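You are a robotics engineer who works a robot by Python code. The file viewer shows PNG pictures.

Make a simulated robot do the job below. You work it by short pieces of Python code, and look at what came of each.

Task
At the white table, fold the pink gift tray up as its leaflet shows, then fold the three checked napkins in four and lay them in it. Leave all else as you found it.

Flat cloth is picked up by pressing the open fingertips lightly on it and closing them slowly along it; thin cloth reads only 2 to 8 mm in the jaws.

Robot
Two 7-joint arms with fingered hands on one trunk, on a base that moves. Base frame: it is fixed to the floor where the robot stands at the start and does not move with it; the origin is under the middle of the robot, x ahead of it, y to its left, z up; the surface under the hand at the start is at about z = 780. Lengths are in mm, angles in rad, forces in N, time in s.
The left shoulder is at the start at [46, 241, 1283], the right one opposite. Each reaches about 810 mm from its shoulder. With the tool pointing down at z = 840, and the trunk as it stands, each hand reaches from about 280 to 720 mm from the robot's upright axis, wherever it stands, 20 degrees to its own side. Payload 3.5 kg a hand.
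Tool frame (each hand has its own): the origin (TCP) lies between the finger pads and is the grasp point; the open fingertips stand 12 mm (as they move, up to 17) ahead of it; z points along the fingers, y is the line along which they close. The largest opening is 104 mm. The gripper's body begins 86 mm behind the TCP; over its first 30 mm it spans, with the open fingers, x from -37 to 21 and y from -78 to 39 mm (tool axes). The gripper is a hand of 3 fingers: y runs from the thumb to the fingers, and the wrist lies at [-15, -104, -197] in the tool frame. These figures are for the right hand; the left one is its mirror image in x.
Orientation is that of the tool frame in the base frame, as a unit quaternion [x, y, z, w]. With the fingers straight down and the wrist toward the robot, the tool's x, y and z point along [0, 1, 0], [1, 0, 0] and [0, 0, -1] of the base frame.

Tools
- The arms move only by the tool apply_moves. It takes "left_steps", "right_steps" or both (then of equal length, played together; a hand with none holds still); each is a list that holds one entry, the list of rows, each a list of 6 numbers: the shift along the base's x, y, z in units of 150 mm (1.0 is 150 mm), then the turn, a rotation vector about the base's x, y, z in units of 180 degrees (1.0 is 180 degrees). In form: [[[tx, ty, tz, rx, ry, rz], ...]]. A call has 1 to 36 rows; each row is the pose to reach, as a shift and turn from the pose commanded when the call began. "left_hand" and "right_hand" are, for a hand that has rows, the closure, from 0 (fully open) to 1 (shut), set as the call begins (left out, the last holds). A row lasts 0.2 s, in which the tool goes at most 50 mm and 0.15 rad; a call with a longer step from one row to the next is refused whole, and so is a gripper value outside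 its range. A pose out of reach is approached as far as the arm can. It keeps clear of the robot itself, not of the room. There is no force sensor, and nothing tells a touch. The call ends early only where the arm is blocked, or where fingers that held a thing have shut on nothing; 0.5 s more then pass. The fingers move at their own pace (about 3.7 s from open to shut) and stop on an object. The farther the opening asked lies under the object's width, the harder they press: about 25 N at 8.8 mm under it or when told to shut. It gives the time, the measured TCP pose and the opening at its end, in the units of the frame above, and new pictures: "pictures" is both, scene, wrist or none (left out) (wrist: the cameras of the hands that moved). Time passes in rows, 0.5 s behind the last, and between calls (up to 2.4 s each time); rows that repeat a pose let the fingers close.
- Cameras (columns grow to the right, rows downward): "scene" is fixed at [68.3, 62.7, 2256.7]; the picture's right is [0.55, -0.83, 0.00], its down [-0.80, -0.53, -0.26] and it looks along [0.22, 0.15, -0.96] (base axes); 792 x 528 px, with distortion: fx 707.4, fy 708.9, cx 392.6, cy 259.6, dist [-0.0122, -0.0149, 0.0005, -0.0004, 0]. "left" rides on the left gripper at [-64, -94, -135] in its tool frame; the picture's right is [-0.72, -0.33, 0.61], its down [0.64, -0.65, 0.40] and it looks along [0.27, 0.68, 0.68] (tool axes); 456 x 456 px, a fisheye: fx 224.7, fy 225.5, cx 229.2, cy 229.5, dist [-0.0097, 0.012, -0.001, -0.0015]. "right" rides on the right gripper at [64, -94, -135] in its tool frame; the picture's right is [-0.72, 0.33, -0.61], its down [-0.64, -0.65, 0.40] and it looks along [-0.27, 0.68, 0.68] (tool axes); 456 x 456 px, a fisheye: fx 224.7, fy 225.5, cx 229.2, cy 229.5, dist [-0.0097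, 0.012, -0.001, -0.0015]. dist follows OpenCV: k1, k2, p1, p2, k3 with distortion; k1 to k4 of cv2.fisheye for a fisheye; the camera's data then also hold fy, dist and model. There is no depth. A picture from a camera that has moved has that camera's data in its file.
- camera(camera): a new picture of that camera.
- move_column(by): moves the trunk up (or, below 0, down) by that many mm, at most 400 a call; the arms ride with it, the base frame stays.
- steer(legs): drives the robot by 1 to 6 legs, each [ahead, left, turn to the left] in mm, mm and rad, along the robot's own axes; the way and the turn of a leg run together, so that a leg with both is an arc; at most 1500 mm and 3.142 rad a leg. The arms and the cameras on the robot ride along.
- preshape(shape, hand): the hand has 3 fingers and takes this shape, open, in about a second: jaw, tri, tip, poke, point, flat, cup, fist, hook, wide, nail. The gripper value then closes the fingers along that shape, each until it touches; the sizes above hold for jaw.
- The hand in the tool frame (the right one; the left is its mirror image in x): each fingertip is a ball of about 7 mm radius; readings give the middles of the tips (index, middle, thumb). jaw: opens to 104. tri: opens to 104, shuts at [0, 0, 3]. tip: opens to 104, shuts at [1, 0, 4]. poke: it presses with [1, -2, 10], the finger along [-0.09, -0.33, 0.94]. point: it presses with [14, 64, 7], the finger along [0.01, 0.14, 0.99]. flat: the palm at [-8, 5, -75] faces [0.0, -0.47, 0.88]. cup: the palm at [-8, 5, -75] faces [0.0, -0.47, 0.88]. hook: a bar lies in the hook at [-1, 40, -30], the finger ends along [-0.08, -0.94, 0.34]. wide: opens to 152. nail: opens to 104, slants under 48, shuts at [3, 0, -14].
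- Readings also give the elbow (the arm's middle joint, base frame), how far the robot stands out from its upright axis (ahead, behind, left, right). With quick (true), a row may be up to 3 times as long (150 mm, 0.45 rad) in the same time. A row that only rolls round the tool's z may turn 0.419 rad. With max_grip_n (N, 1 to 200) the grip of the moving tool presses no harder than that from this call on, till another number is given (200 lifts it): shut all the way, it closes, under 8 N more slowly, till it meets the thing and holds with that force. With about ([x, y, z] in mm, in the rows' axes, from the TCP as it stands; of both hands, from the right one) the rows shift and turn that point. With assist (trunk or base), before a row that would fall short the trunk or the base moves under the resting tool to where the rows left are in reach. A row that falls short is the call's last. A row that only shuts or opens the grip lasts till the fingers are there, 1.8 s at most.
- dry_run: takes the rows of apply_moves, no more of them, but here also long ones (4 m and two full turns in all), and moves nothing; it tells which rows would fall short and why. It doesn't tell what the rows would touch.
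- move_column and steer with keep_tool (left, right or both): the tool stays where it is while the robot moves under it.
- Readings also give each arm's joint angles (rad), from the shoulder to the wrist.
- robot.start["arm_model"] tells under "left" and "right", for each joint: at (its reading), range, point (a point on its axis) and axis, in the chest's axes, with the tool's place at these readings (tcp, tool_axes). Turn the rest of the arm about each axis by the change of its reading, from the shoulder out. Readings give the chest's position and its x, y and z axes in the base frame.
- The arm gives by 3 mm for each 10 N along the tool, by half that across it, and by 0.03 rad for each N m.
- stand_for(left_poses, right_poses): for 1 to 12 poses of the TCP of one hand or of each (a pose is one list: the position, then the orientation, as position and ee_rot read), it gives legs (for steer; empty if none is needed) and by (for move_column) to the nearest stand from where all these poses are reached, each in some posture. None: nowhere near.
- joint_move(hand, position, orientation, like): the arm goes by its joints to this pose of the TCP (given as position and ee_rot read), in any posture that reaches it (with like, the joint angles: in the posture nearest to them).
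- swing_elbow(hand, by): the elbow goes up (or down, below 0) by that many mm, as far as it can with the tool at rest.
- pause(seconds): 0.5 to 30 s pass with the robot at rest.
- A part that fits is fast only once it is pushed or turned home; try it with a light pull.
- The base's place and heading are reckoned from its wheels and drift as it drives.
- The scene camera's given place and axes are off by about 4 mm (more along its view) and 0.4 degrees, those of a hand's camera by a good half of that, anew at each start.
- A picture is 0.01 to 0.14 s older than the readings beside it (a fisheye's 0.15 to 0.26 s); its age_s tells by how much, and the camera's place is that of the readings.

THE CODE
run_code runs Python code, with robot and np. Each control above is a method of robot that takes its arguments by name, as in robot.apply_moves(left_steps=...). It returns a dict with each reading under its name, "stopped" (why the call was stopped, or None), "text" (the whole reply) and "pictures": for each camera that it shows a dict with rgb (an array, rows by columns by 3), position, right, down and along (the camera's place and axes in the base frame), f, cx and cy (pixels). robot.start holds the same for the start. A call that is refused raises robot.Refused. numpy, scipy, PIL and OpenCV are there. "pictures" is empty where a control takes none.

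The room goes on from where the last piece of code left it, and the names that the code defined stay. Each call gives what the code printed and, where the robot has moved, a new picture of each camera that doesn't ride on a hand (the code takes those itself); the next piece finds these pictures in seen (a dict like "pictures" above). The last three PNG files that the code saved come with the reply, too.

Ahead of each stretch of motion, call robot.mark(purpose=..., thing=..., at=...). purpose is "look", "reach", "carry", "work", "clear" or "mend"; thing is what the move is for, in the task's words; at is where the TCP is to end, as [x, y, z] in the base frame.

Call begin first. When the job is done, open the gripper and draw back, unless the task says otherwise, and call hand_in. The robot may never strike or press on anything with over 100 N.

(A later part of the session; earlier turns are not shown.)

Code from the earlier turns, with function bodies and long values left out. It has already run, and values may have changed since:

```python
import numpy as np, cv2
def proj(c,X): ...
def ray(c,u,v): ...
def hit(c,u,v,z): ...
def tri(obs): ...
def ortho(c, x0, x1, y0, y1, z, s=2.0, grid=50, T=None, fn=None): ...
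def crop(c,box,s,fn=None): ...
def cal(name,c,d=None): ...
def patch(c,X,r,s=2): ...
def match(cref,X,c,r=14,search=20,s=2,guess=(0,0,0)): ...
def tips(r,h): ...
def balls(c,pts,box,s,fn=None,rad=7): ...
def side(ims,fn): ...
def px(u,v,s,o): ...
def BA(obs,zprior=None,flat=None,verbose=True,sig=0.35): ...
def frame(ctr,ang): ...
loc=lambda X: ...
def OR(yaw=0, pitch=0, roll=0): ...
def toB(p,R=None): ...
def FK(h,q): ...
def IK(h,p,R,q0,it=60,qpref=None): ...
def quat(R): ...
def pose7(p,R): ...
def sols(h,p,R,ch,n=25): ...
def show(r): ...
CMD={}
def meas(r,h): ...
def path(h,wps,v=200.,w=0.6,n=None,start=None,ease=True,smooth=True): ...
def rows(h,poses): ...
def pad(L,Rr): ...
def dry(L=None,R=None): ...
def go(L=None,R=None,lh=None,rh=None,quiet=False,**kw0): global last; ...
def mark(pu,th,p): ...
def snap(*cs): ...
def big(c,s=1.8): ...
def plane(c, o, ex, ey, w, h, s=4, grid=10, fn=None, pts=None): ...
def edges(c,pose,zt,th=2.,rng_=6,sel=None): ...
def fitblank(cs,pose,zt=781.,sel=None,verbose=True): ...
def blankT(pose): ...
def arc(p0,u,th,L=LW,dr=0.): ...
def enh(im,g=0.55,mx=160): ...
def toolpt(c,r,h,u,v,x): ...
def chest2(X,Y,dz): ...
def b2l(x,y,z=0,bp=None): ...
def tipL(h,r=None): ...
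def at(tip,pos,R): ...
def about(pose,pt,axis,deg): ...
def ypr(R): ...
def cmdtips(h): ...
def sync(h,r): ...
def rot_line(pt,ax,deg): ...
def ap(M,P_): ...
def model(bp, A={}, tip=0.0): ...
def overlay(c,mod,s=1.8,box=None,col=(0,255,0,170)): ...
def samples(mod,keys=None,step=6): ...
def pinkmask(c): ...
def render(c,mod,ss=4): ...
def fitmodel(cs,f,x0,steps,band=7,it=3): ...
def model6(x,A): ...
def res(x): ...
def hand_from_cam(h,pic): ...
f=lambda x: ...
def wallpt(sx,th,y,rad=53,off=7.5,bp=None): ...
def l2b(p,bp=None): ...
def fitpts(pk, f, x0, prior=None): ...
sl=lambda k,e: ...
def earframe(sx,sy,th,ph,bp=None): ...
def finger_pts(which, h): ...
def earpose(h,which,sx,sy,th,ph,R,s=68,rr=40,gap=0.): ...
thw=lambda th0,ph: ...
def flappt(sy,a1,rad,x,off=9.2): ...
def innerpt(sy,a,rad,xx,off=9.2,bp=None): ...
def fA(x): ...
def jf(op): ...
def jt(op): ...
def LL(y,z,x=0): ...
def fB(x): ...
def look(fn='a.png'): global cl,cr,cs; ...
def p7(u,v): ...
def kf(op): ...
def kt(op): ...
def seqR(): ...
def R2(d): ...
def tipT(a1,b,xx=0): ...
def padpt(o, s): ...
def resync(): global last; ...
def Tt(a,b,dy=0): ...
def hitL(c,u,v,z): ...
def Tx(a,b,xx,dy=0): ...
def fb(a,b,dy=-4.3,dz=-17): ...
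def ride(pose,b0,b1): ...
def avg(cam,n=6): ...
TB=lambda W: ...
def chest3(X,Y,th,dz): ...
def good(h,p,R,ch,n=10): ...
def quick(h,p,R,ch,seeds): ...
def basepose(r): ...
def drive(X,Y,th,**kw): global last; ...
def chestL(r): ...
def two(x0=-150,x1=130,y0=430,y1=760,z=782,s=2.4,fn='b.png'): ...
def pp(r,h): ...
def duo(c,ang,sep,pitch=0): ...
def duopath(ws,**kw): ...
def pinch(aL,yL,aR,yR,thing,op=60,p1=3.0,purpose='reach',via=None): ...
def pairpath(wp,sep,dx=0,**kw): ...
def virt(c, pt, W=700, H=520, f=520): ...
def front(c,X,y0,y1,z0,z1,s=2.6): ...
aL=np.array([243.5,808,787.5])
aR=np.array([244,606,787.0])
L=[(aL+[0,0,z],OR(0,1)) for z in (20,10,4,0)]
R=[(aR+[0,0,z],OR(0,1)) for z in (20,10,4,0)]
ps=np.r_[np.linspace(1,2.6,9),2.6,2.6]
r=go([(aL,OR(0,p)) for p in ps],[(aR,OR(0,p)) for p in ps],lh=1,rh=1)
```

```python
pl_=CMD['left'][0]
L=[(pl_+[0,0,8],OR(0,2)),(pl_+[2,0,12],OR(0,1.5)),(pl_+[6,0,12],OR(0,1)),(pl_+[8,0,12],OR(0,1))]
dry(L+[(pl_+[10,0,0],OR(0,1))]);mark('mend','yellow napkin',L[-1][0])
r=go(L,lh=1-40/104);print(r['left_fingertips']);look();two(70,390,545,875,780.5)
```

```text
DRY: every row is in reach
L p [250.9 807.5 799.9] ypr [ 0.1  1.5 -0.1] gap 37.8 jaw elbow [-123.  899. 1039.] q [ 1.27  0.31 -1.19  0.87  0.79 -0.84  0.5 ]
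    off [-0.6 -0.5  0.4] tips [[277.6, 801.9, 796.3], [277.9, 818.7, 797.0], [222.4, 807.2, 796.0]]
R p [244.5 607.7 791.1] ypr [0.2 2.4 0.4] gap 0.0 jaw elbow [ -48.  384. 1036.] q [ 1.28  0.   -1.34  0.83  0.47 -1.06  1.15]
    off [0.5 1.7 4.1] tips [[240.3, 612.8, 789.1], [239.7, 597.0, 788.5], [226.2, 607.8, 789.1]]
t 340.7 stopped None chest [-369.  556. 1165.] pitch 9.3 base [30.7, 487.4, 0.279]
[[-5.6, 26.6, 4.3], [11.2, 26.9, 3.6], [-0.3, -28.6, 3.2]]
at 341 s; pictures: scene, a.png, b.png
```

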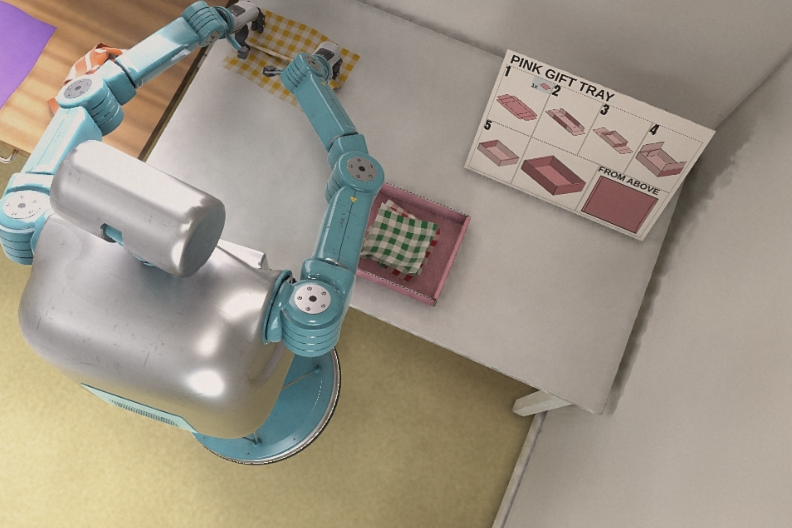

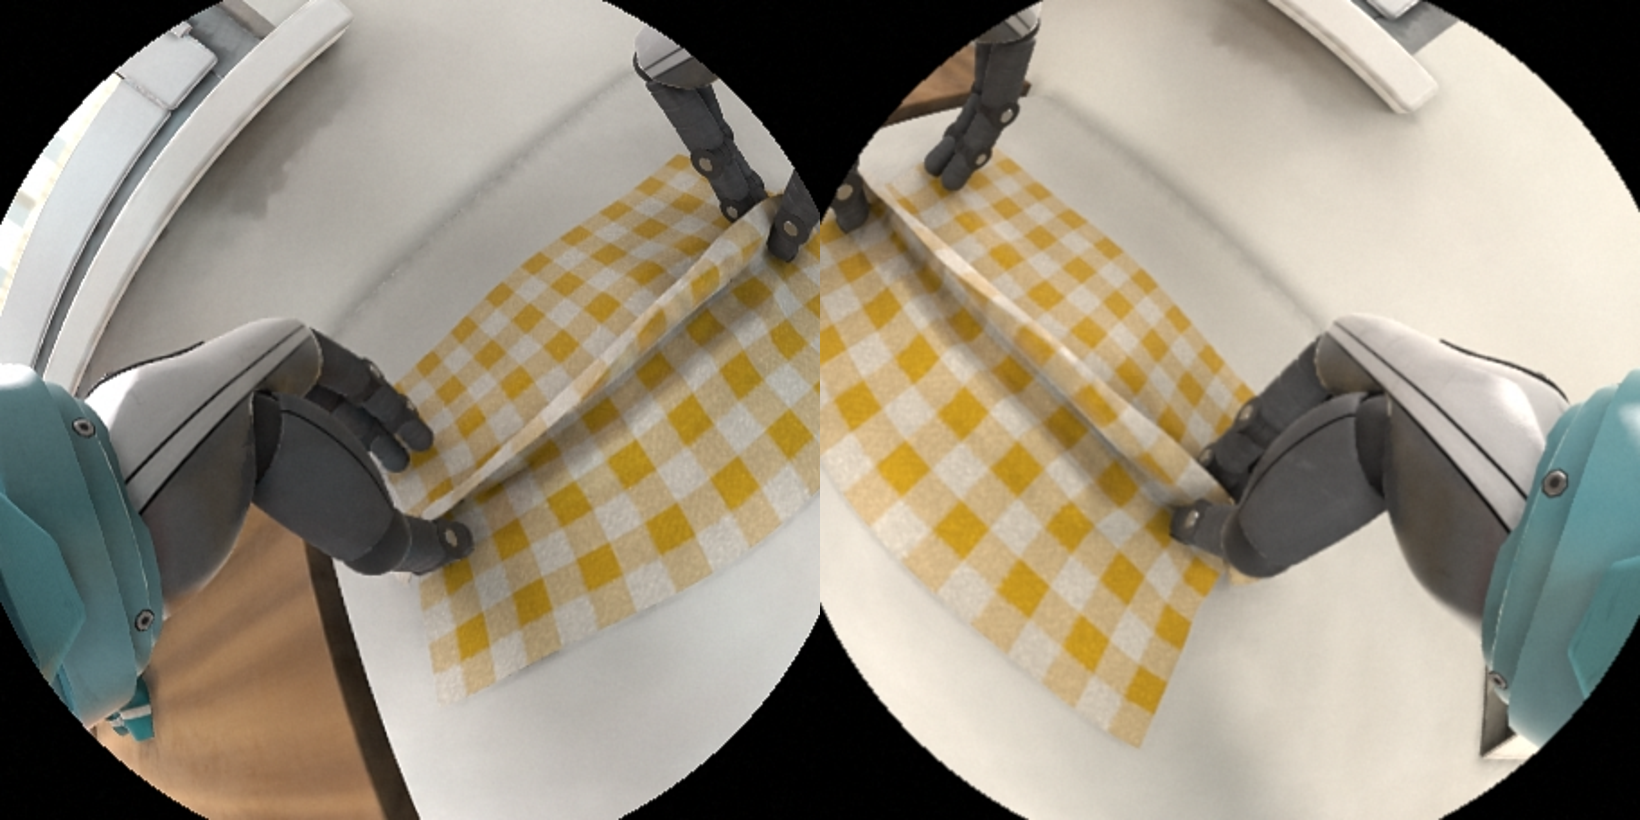

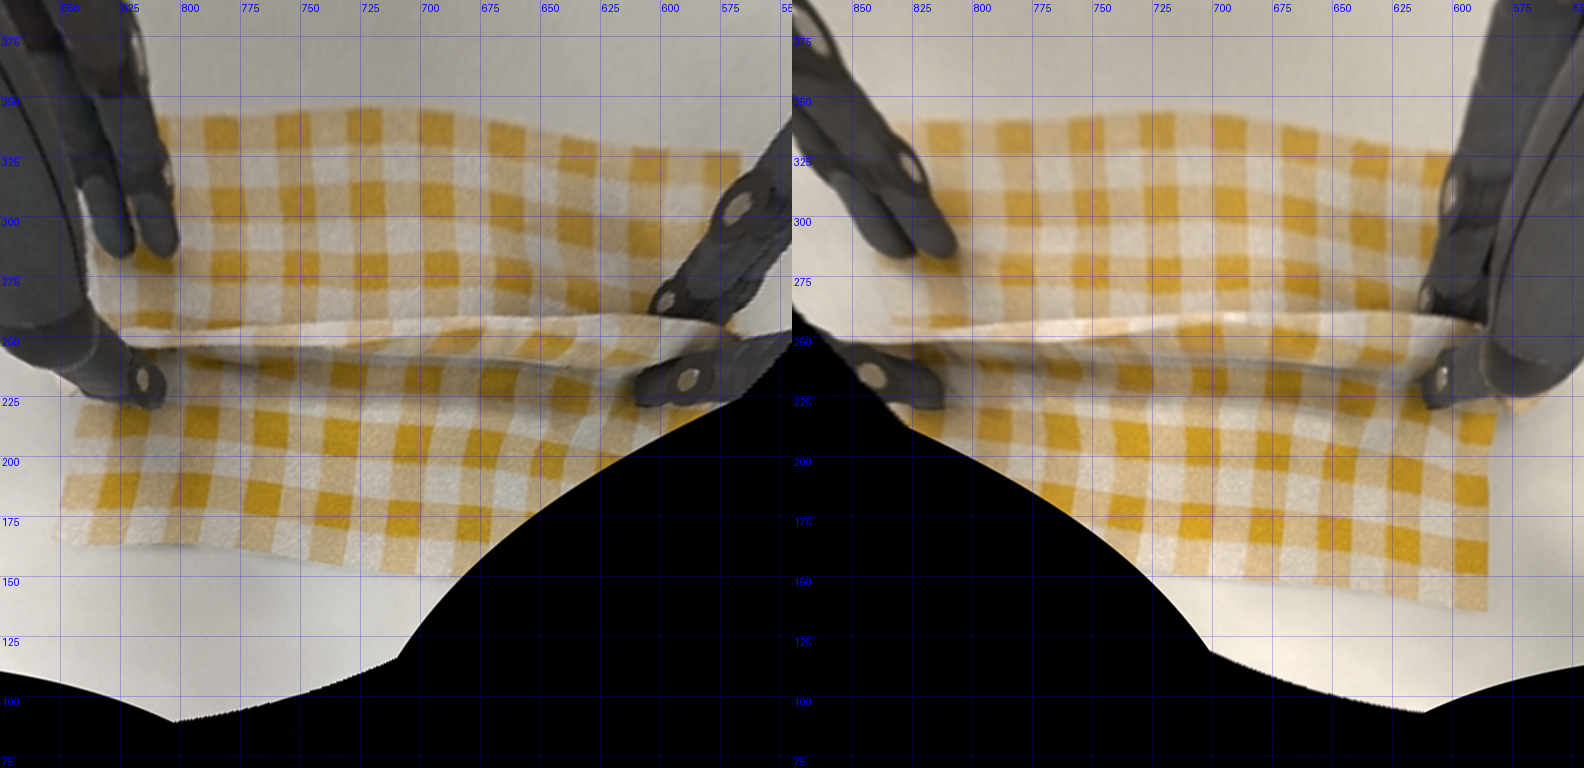

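```python
aL=np.array([255,808,787.5])
L=[(aL+[0,0,5],OR(0,0.6)),(aL,OR(0,0.4))]
r=go(L);print(r['left_fingertips'])
r=go([(aL,OR(0,p)) for p in np.r_[np.linspace(0.4,1.2,7),1.2]],lh=1);print(r['left_fingertips'])
look();two(70,390,545,875,780.5)
```

```text
L p [255.4 807.  792.3] ypr [-0.   0.2 -0.1] gap 39.8 jaw elbow [-117.  884. 1041.] q [ 1.28  0.26 -1.18  0.76  0.83 -0.82  0.44]
    off [ 0.4 -1.   4.8] tips [[282.0, 801.3, 788.1], [282.3, 818.1, 788.8], [225.6, 808.0, 789.1]]
R p [244.4 607.6 791.1] ypr [0.2 2.5 0.4] gap 0.0 jaw elbow [ -48.  384. 1036.] q [ 1.28  0.   -1.34  0.83  0.47 -1.06  1.15]
    off [0.4 1.6 4.1] tips [[240.2, 612.7, 789.0], [240.4, 596.2, 788.3], [226.1, 607.7, 789.1]]
t 341.8 stopped None chest [-370.  556. 1165.] pitch 9.3 base [30.7, 487.4, 0.279]
[[-5.6, 26.6, 4.3], [11.2, 26.9, 3.6], [1.0, -29.8, 3.1]]
L p [255.5 806.8 793. ] ypr [-0.2  1.1 -0.1] gap 0.0 jaw elbow [-119.  887. 1040.] q [ 1.28  0.27 -1.18  0.78  0.81 -0.81  0.45]
    off [ 0.5 -1.2  5.5] tips [[256.6, 799.8, 788.8], [256.5, 817.8, 788.4], [244.5, 807.0, 788.9]]
R p [244.4 607.5 791.2] ypr [0.2 2.5 0.4] gap 0.0 jaw elbow [ -48.  384. 1036.] q [ 1.28  0.   -1.34  0.83  0.47 -1.06  1.15]
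    off [0.4 1.5 4.2] tips [[240.2, 612.6, 789.1], [240.4, 596.1, 788.4], [226.1, 607.6, 789.2]]
t 345.3 stopped None chest [-370.  556. 1165.] pitch 9.3 base [30.7, 487.4, 0.281]
[[-7.0, 1.1, 4.2], [11.0, 0.9, 4.6], [0.1, -11.1, 3.9]]
at 345 s; pictures: scene, a.png, b.png
```

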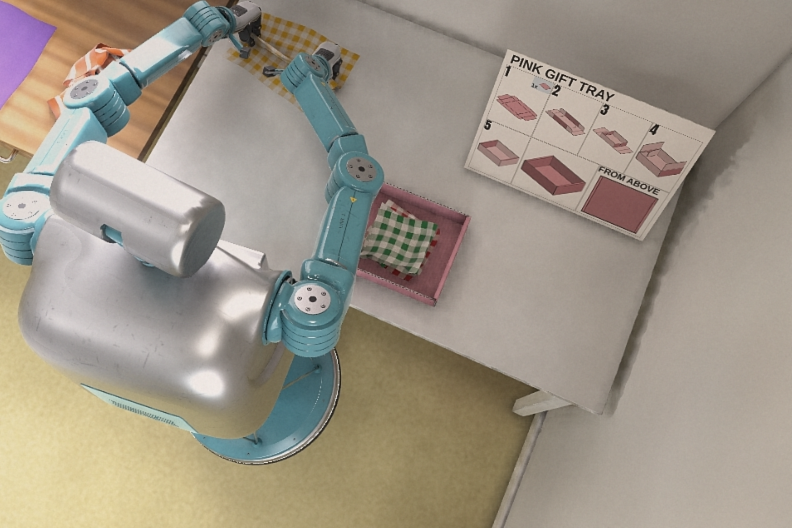

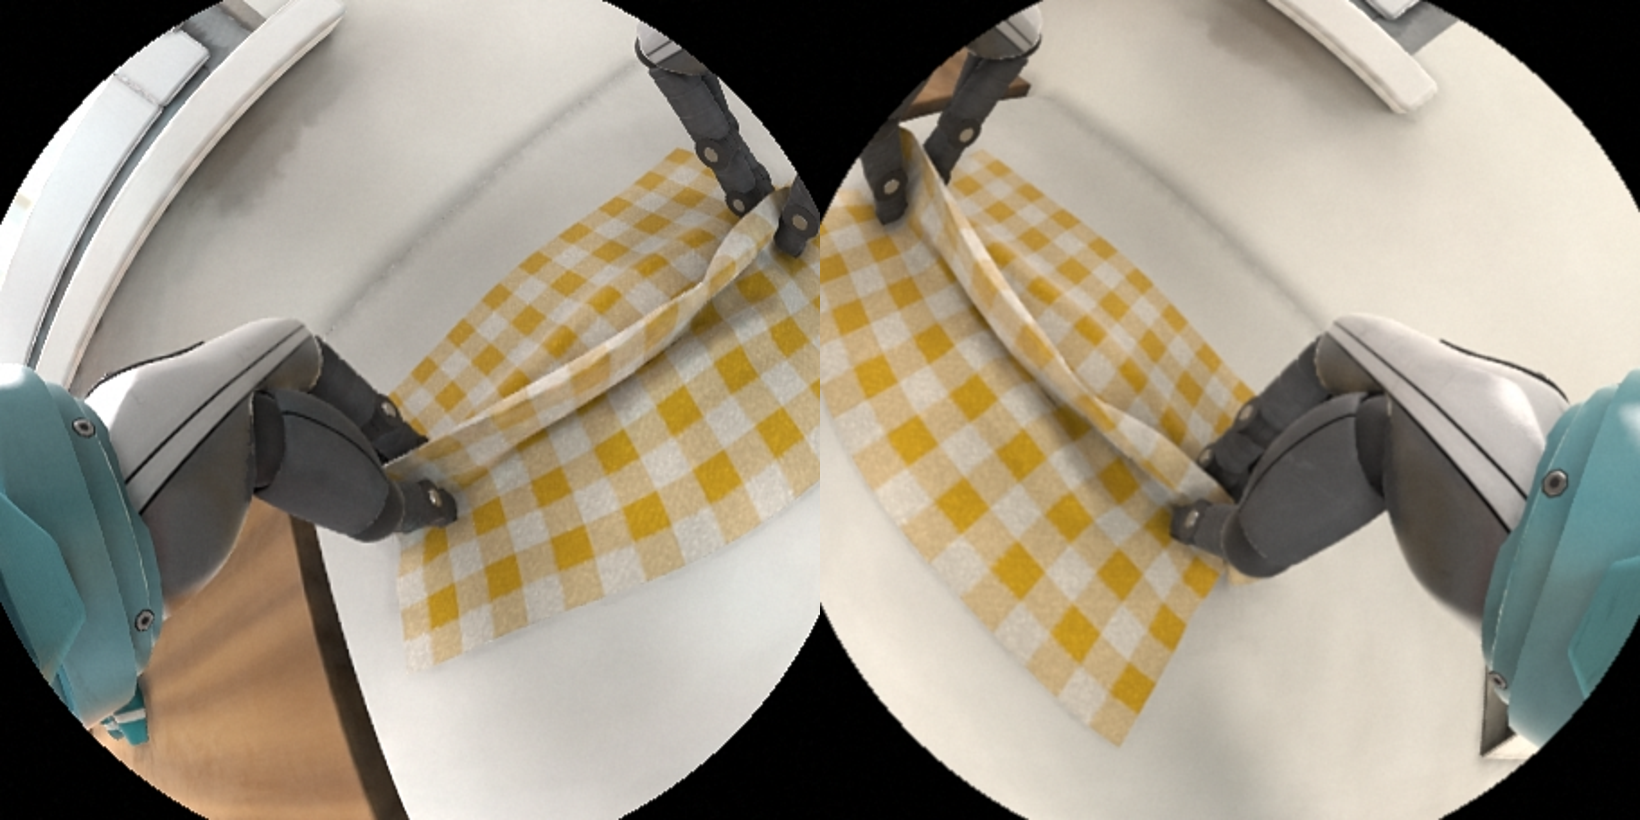

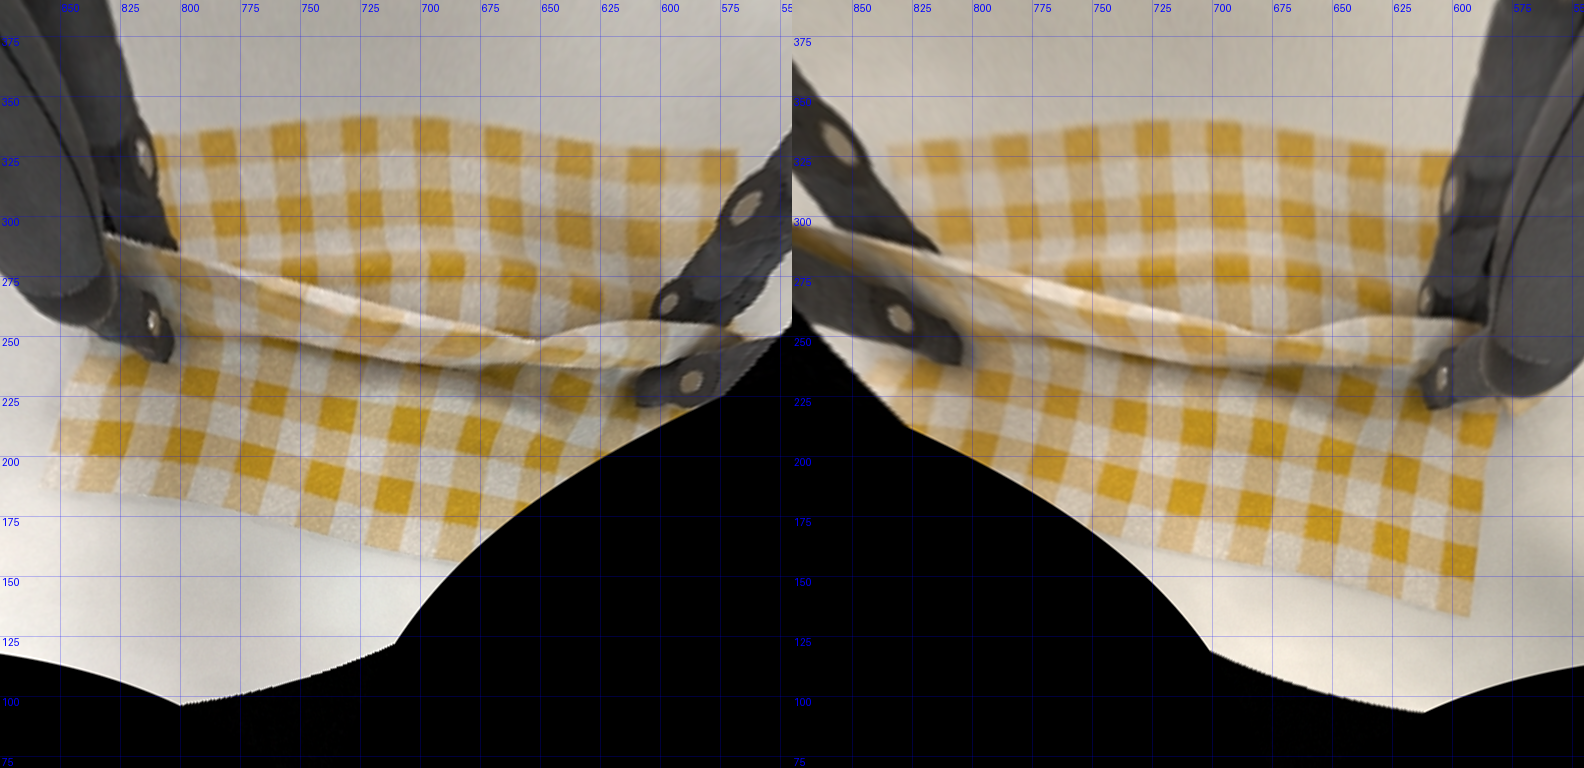

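```python
aR=CMD['right'][0]
wl=[aL+[0,0,16],np.array([240,800,870.]),np.array([175,735,905.]),np.array([108,680,898.])]
wr=[aR+[0,0,16],np.array([234,598,880.]),np.array([178,533,922.]),np.array([110,478,915.])]
L=path('left',[(p,OR(0)) for p in wl],v=140);R=path('right',[(p,OR(0)) for p in wr],n=len(L))
if dry(L,R):
    mark('carry','yellow napkin',R[-1][0])
    r=go(L,R);print(r['left_fingertips'],r['right_fingertips']);look()
```

```text
DRY: every row is in reach
L p [108.2 679.7 897.6] ypr [-0.2  0.2 -0. ] gap 0.0 jaw elbow [-136.  932. 1045.] q [ 1.28  0.43 -1.24  1.81  0.62 -1.49  1.09]
    off [ 0.2 -0.3 -0.4] tips [[109.3, 672.7, 893.4], [109.2, 691.6, 893.8], [96.9, 680.8, 893.2]]
R p [110.6 478.4 915.2] ypr [ 0.2  0.3 -0. ] gap 0.0 jaw elbow [ -59.  195. 1061.] q [ 1.3   0.64 -1.23  2.03  0.64 -1.66  1.33]
    off [0.6 0.4 0.2] tips [[106.3, 483.5, 913.3], [105.7, 468.1, 912.4], [92.2, 478.4, 913.9]]
t 348.0 stopped None chest [-368.  556. 1165.] pitch 9.4 base [27.0, 486.5, 0.273]
[[-7.0, 1.1, 4.2], [11.9, 0.9, 3.8], [1.1, -11.4, 4.4]] [[5.1, -4.3, 1.9], [-10.3, -5.0, 2.8], [0.1, -18.4, 1.2]]
at 349 s; pictures: scene, a.png
```

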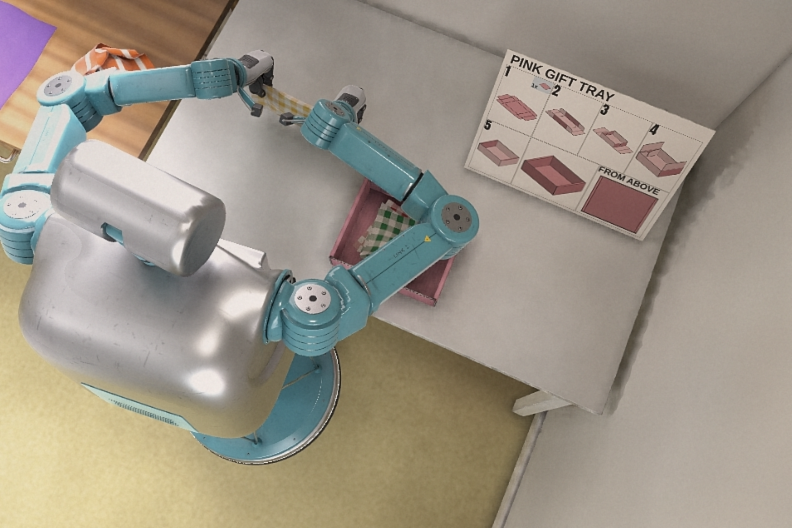

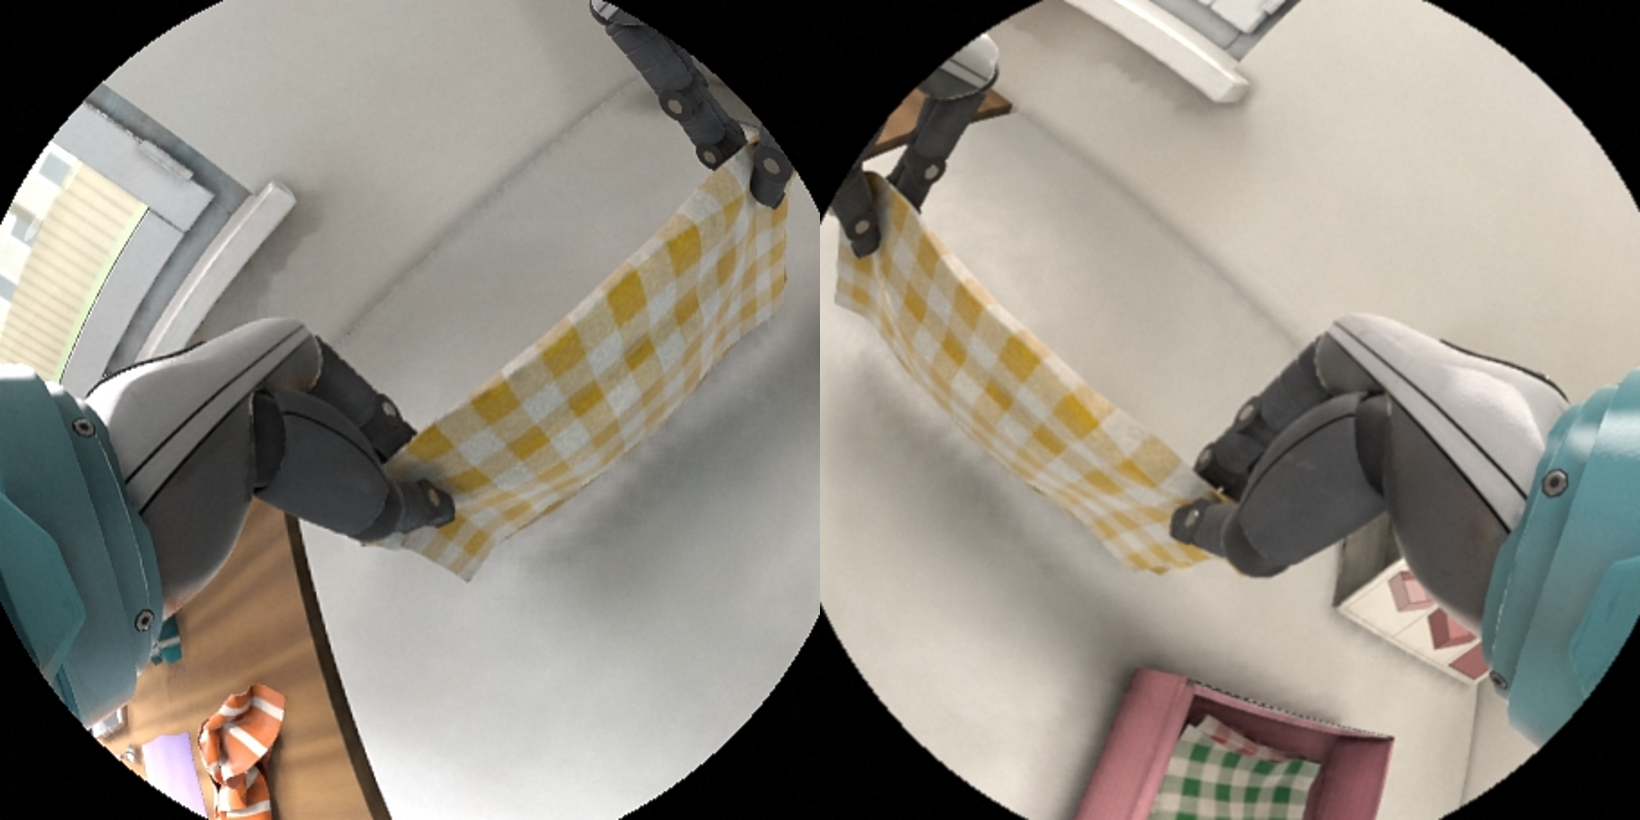

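```python
wl=[(100,680,860),(78,680,844),(42,680,816),(12,680,799)]
wr=[(102,478,878),(78,478,859),(35,478,821),(1,478,799)]
L=path('left',[(np.array(p,float),OR(0)) for p in wl],v=110);R=path('right',[(np.array(p,float),OR(0)) for p in wr],n=len(L))
ex=[(L[-1][0]+[-40,0,25],OR(0))];exR=[(R[-1][0]+[-35,0,25],OR(0))]
if dry(L+ex,R+exR):
    mark('work','yellow napkin',R[-1][0])
    r=go(L,R);look();two(-100,150,410,740)
```

```text
DRY: every row is in reach
L p [ 12.3 679.7 798.7] ypr [-0.   0.2 -0. ] gap 0.0 jaw elbow [-191.  957.  988.] q [ 1.02  0.55 -1.39  2.06  0.32 -1.47  1.3 ]
    off [ 0.3 -0.3 -0.3] tips [[13.4, 672.7, 794.5], [13.2, 691.6, 794.9], [0.9, 680.8, 794.3]]
R p [  1.5 479.2 799.1] ypr [ 0.1  0.2 -0.1] gap 0.0 jaw elbow [-105.  184.  993.] q [ 1.    0.66 -1.45  2.24  0.25 -1.67  1.58]
    off [0.5 1.2 0.1] tips [[-2.8, 484.2, 797.2], [-3.4, 468.8, 796.3], [-16.9, 479.2, 797.8]]
t 350.9 stopped None chest [-369.  556. 1166.] pitch 9.3 base [27.0, 486.4, 0.272]
at 351 s; pictures: scene, a.png, b.png
```

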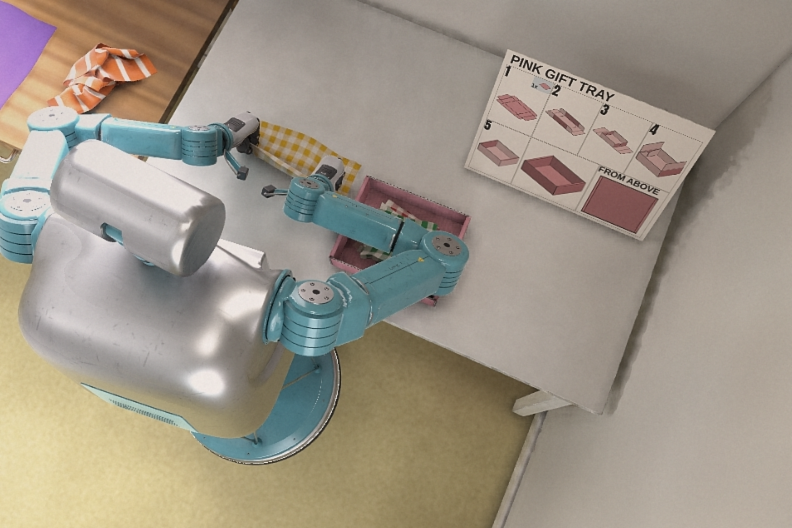

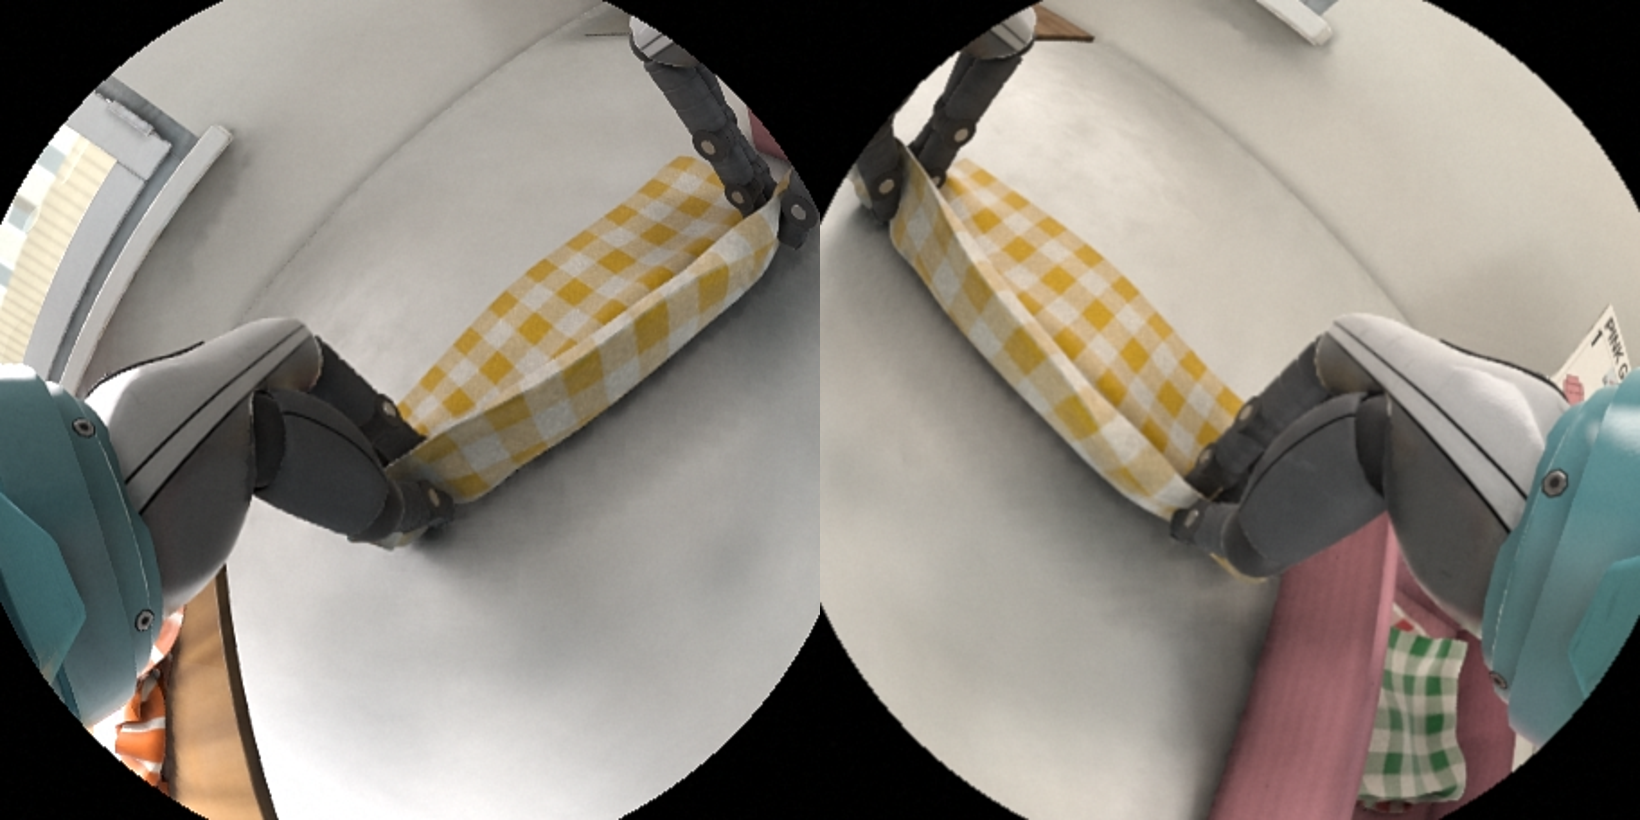

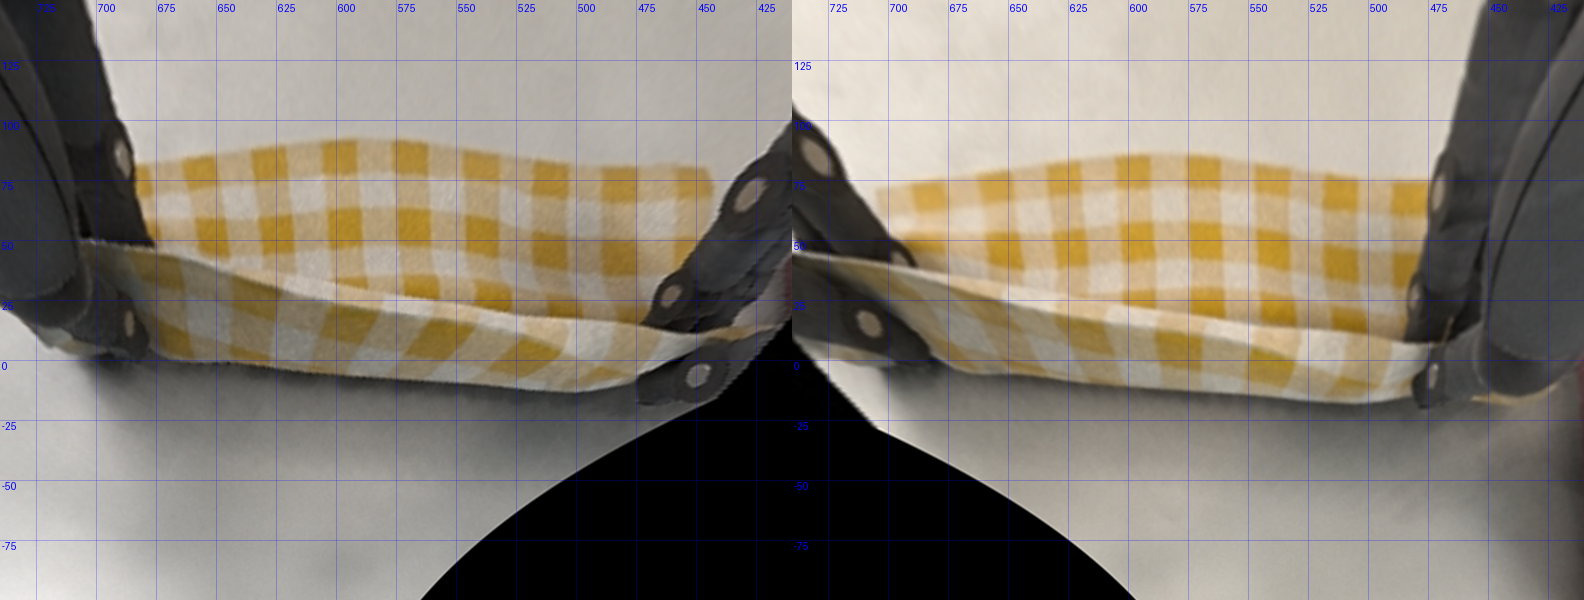

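```python
pl_,pr_=CMD['left'][0],CMD['right'][0]
L=[(pl_+[-3,0,0],OR(0,4))]+path('left',[(pl_+[-22,0,4],OR(0,8)),(pl_+[-48,0,12],OR(0,6)),(pl_+[-52,0,30],OR(-3,2)),(pl_+[-30,-8,55],OR(-16))],v=100,start=(pl_+[-3,0,0],OR(0,4)))
R=[(pr_+[-3,0,0],OR(0,4))]+path('right',[(pr_+[-20,0,4],OR(0,8)),(pr_+[-42,2,12],OR(2,6)),(pr_+[-45,6,30],OR(6,2)),(pr_+[-35,22,60],OR(20))],n=len(L)-1,start=(pr_+[-3,0,0],OR(0,4)))
if dry(L,R):
    mark('work','yellow napkin',R[-1][0])
    r=go(L,R,lh=1-32/104,rh=1-32/104);look();two(-100,150,410,740)
```

```text
DRY: every row is in reach
L p [-17.5 672.2 853.4] ypr [-15.9   0.1   0.2] gap 33.7 jaw elbow [-191.  982. 1018.] q [ 1.12  0.64 -1.36  2.26  0.5  -1.44  1.1 ]
    off [ 0.5  0.2 -0.6] tips [[3.1, 660.2, 848.9], [6.9, 676.8, 849.2], [-41.1, 678.6, 850.1]]
R p [-33.2 501.3 858.5] ypr [20.1  0.  -0.3] gap 32.3 jaw elbow [ -89.  176. 1024.] q [ 1.13  0.7  -1.44  2.44  0.42 -1.63  1.37]
    off [ 0.8  1.3 -0.5] tips [[-13.3, 514.5, 854.2], [-8.1, 499.2, 854.7], [-55.9, 493.5, 855.0]]
t 353.0 stopped None chest [-369.  556. 1166.] pitch 9.3 base [26.9, 486.4, 0.273]
at 353 s; pictures: scene, a.png, b.png
```

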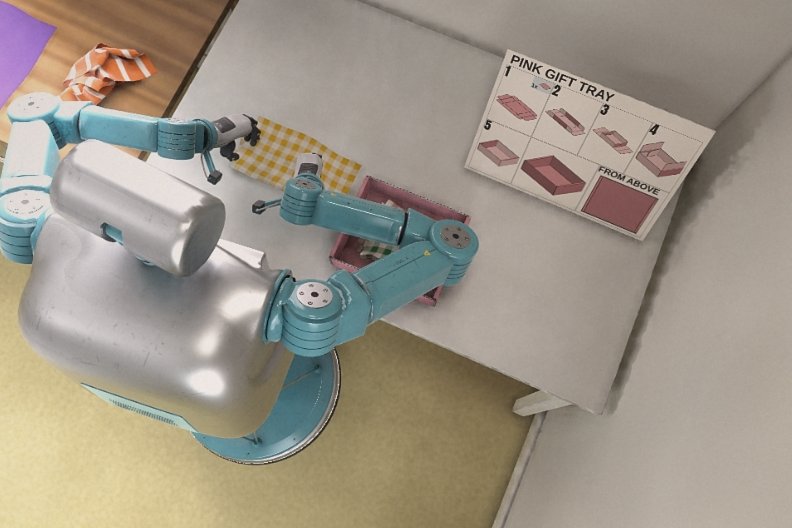

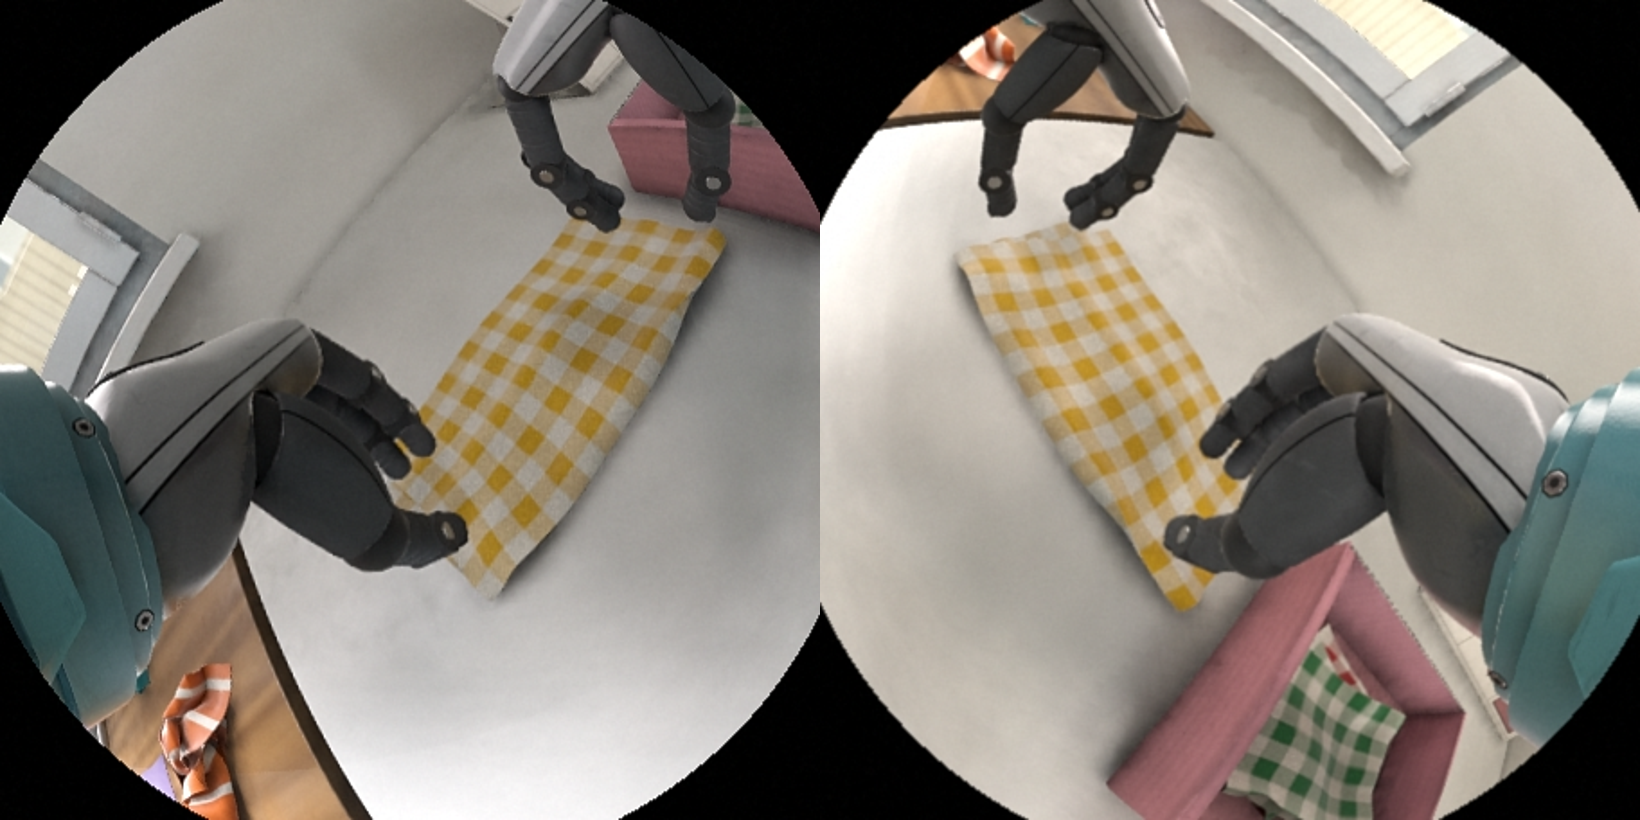

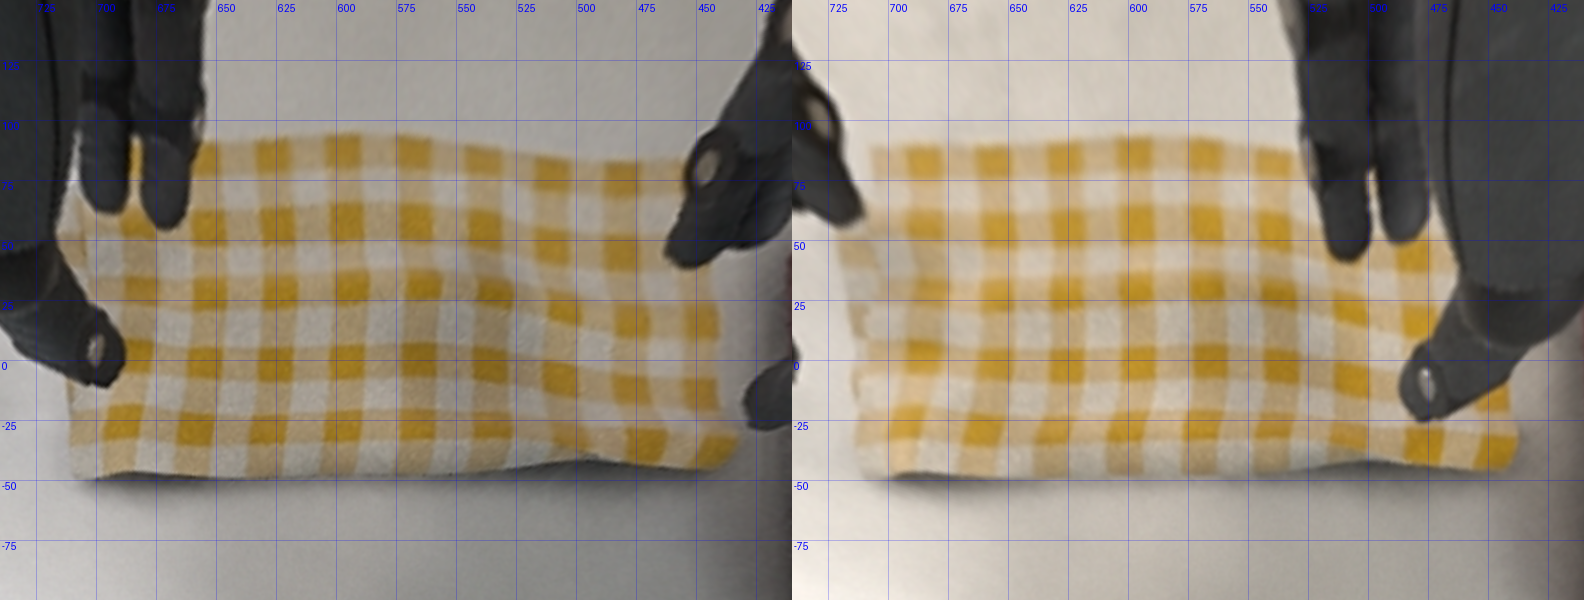

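```python
hL=np.array([50,582,835.]);hR=np.array([-24,575,835.])
R=path('right',[(np.array([-32,530,860.]),OR(60)),(hR,OR(90))],v=200,w=0.7)
L=path('left',[(np.array([35,640,858.]),OR(-60)),(hL,OR(-90))],n=len(R))
if len(L)>len(R): R=path('right',[(np.array([-32,530,860.]),OR(60)),(hR,OR(90))],n=len(L))
if dry(L,R):
    mark('reach','yellow napkin',hR)
    r=go(L,R,lh=1-60/104,rh=1-60/104);look();two(-100,150,410,740,783)
```

```text
DRY: every row is in reach
L p [ 50.3 581.8 834.5] ypr [-89.9   0.1  -0.2] gap 58.4 jaw elbow [-118.  896. 1049.] q [ 1.32  0.3  -1.4   1.41  1.6  -1.04 -0.74]
    off [ 0.3 -0.2 -0.5] tips [[44.2, 546.6, 830.7], [61.3, 545.2, 830.5], [50.1, 619.2, 831.3]]
R p [-23.5 575.7 834.9] ypr [89.8 -0.  -0.1] gap 57.8 jaw elbow [ -55.  197. 1069.] q [ 1.37  0.64 -1.59  1.98  1.26 -0.83 -0.09]
    off [ 0.5  0.7 -0.1] tips [[-29.0, 612.9, 831.2], [-11.8, 612.4, 830.5], [-24.2, 538.1, 832.2]]
t 356.0 stopped None chest [-368.  556. 1165.] pitch 9.3 base [26.9, 486.4, 0.273]
at 356 s; pictures: scene, a.png, b.png
```

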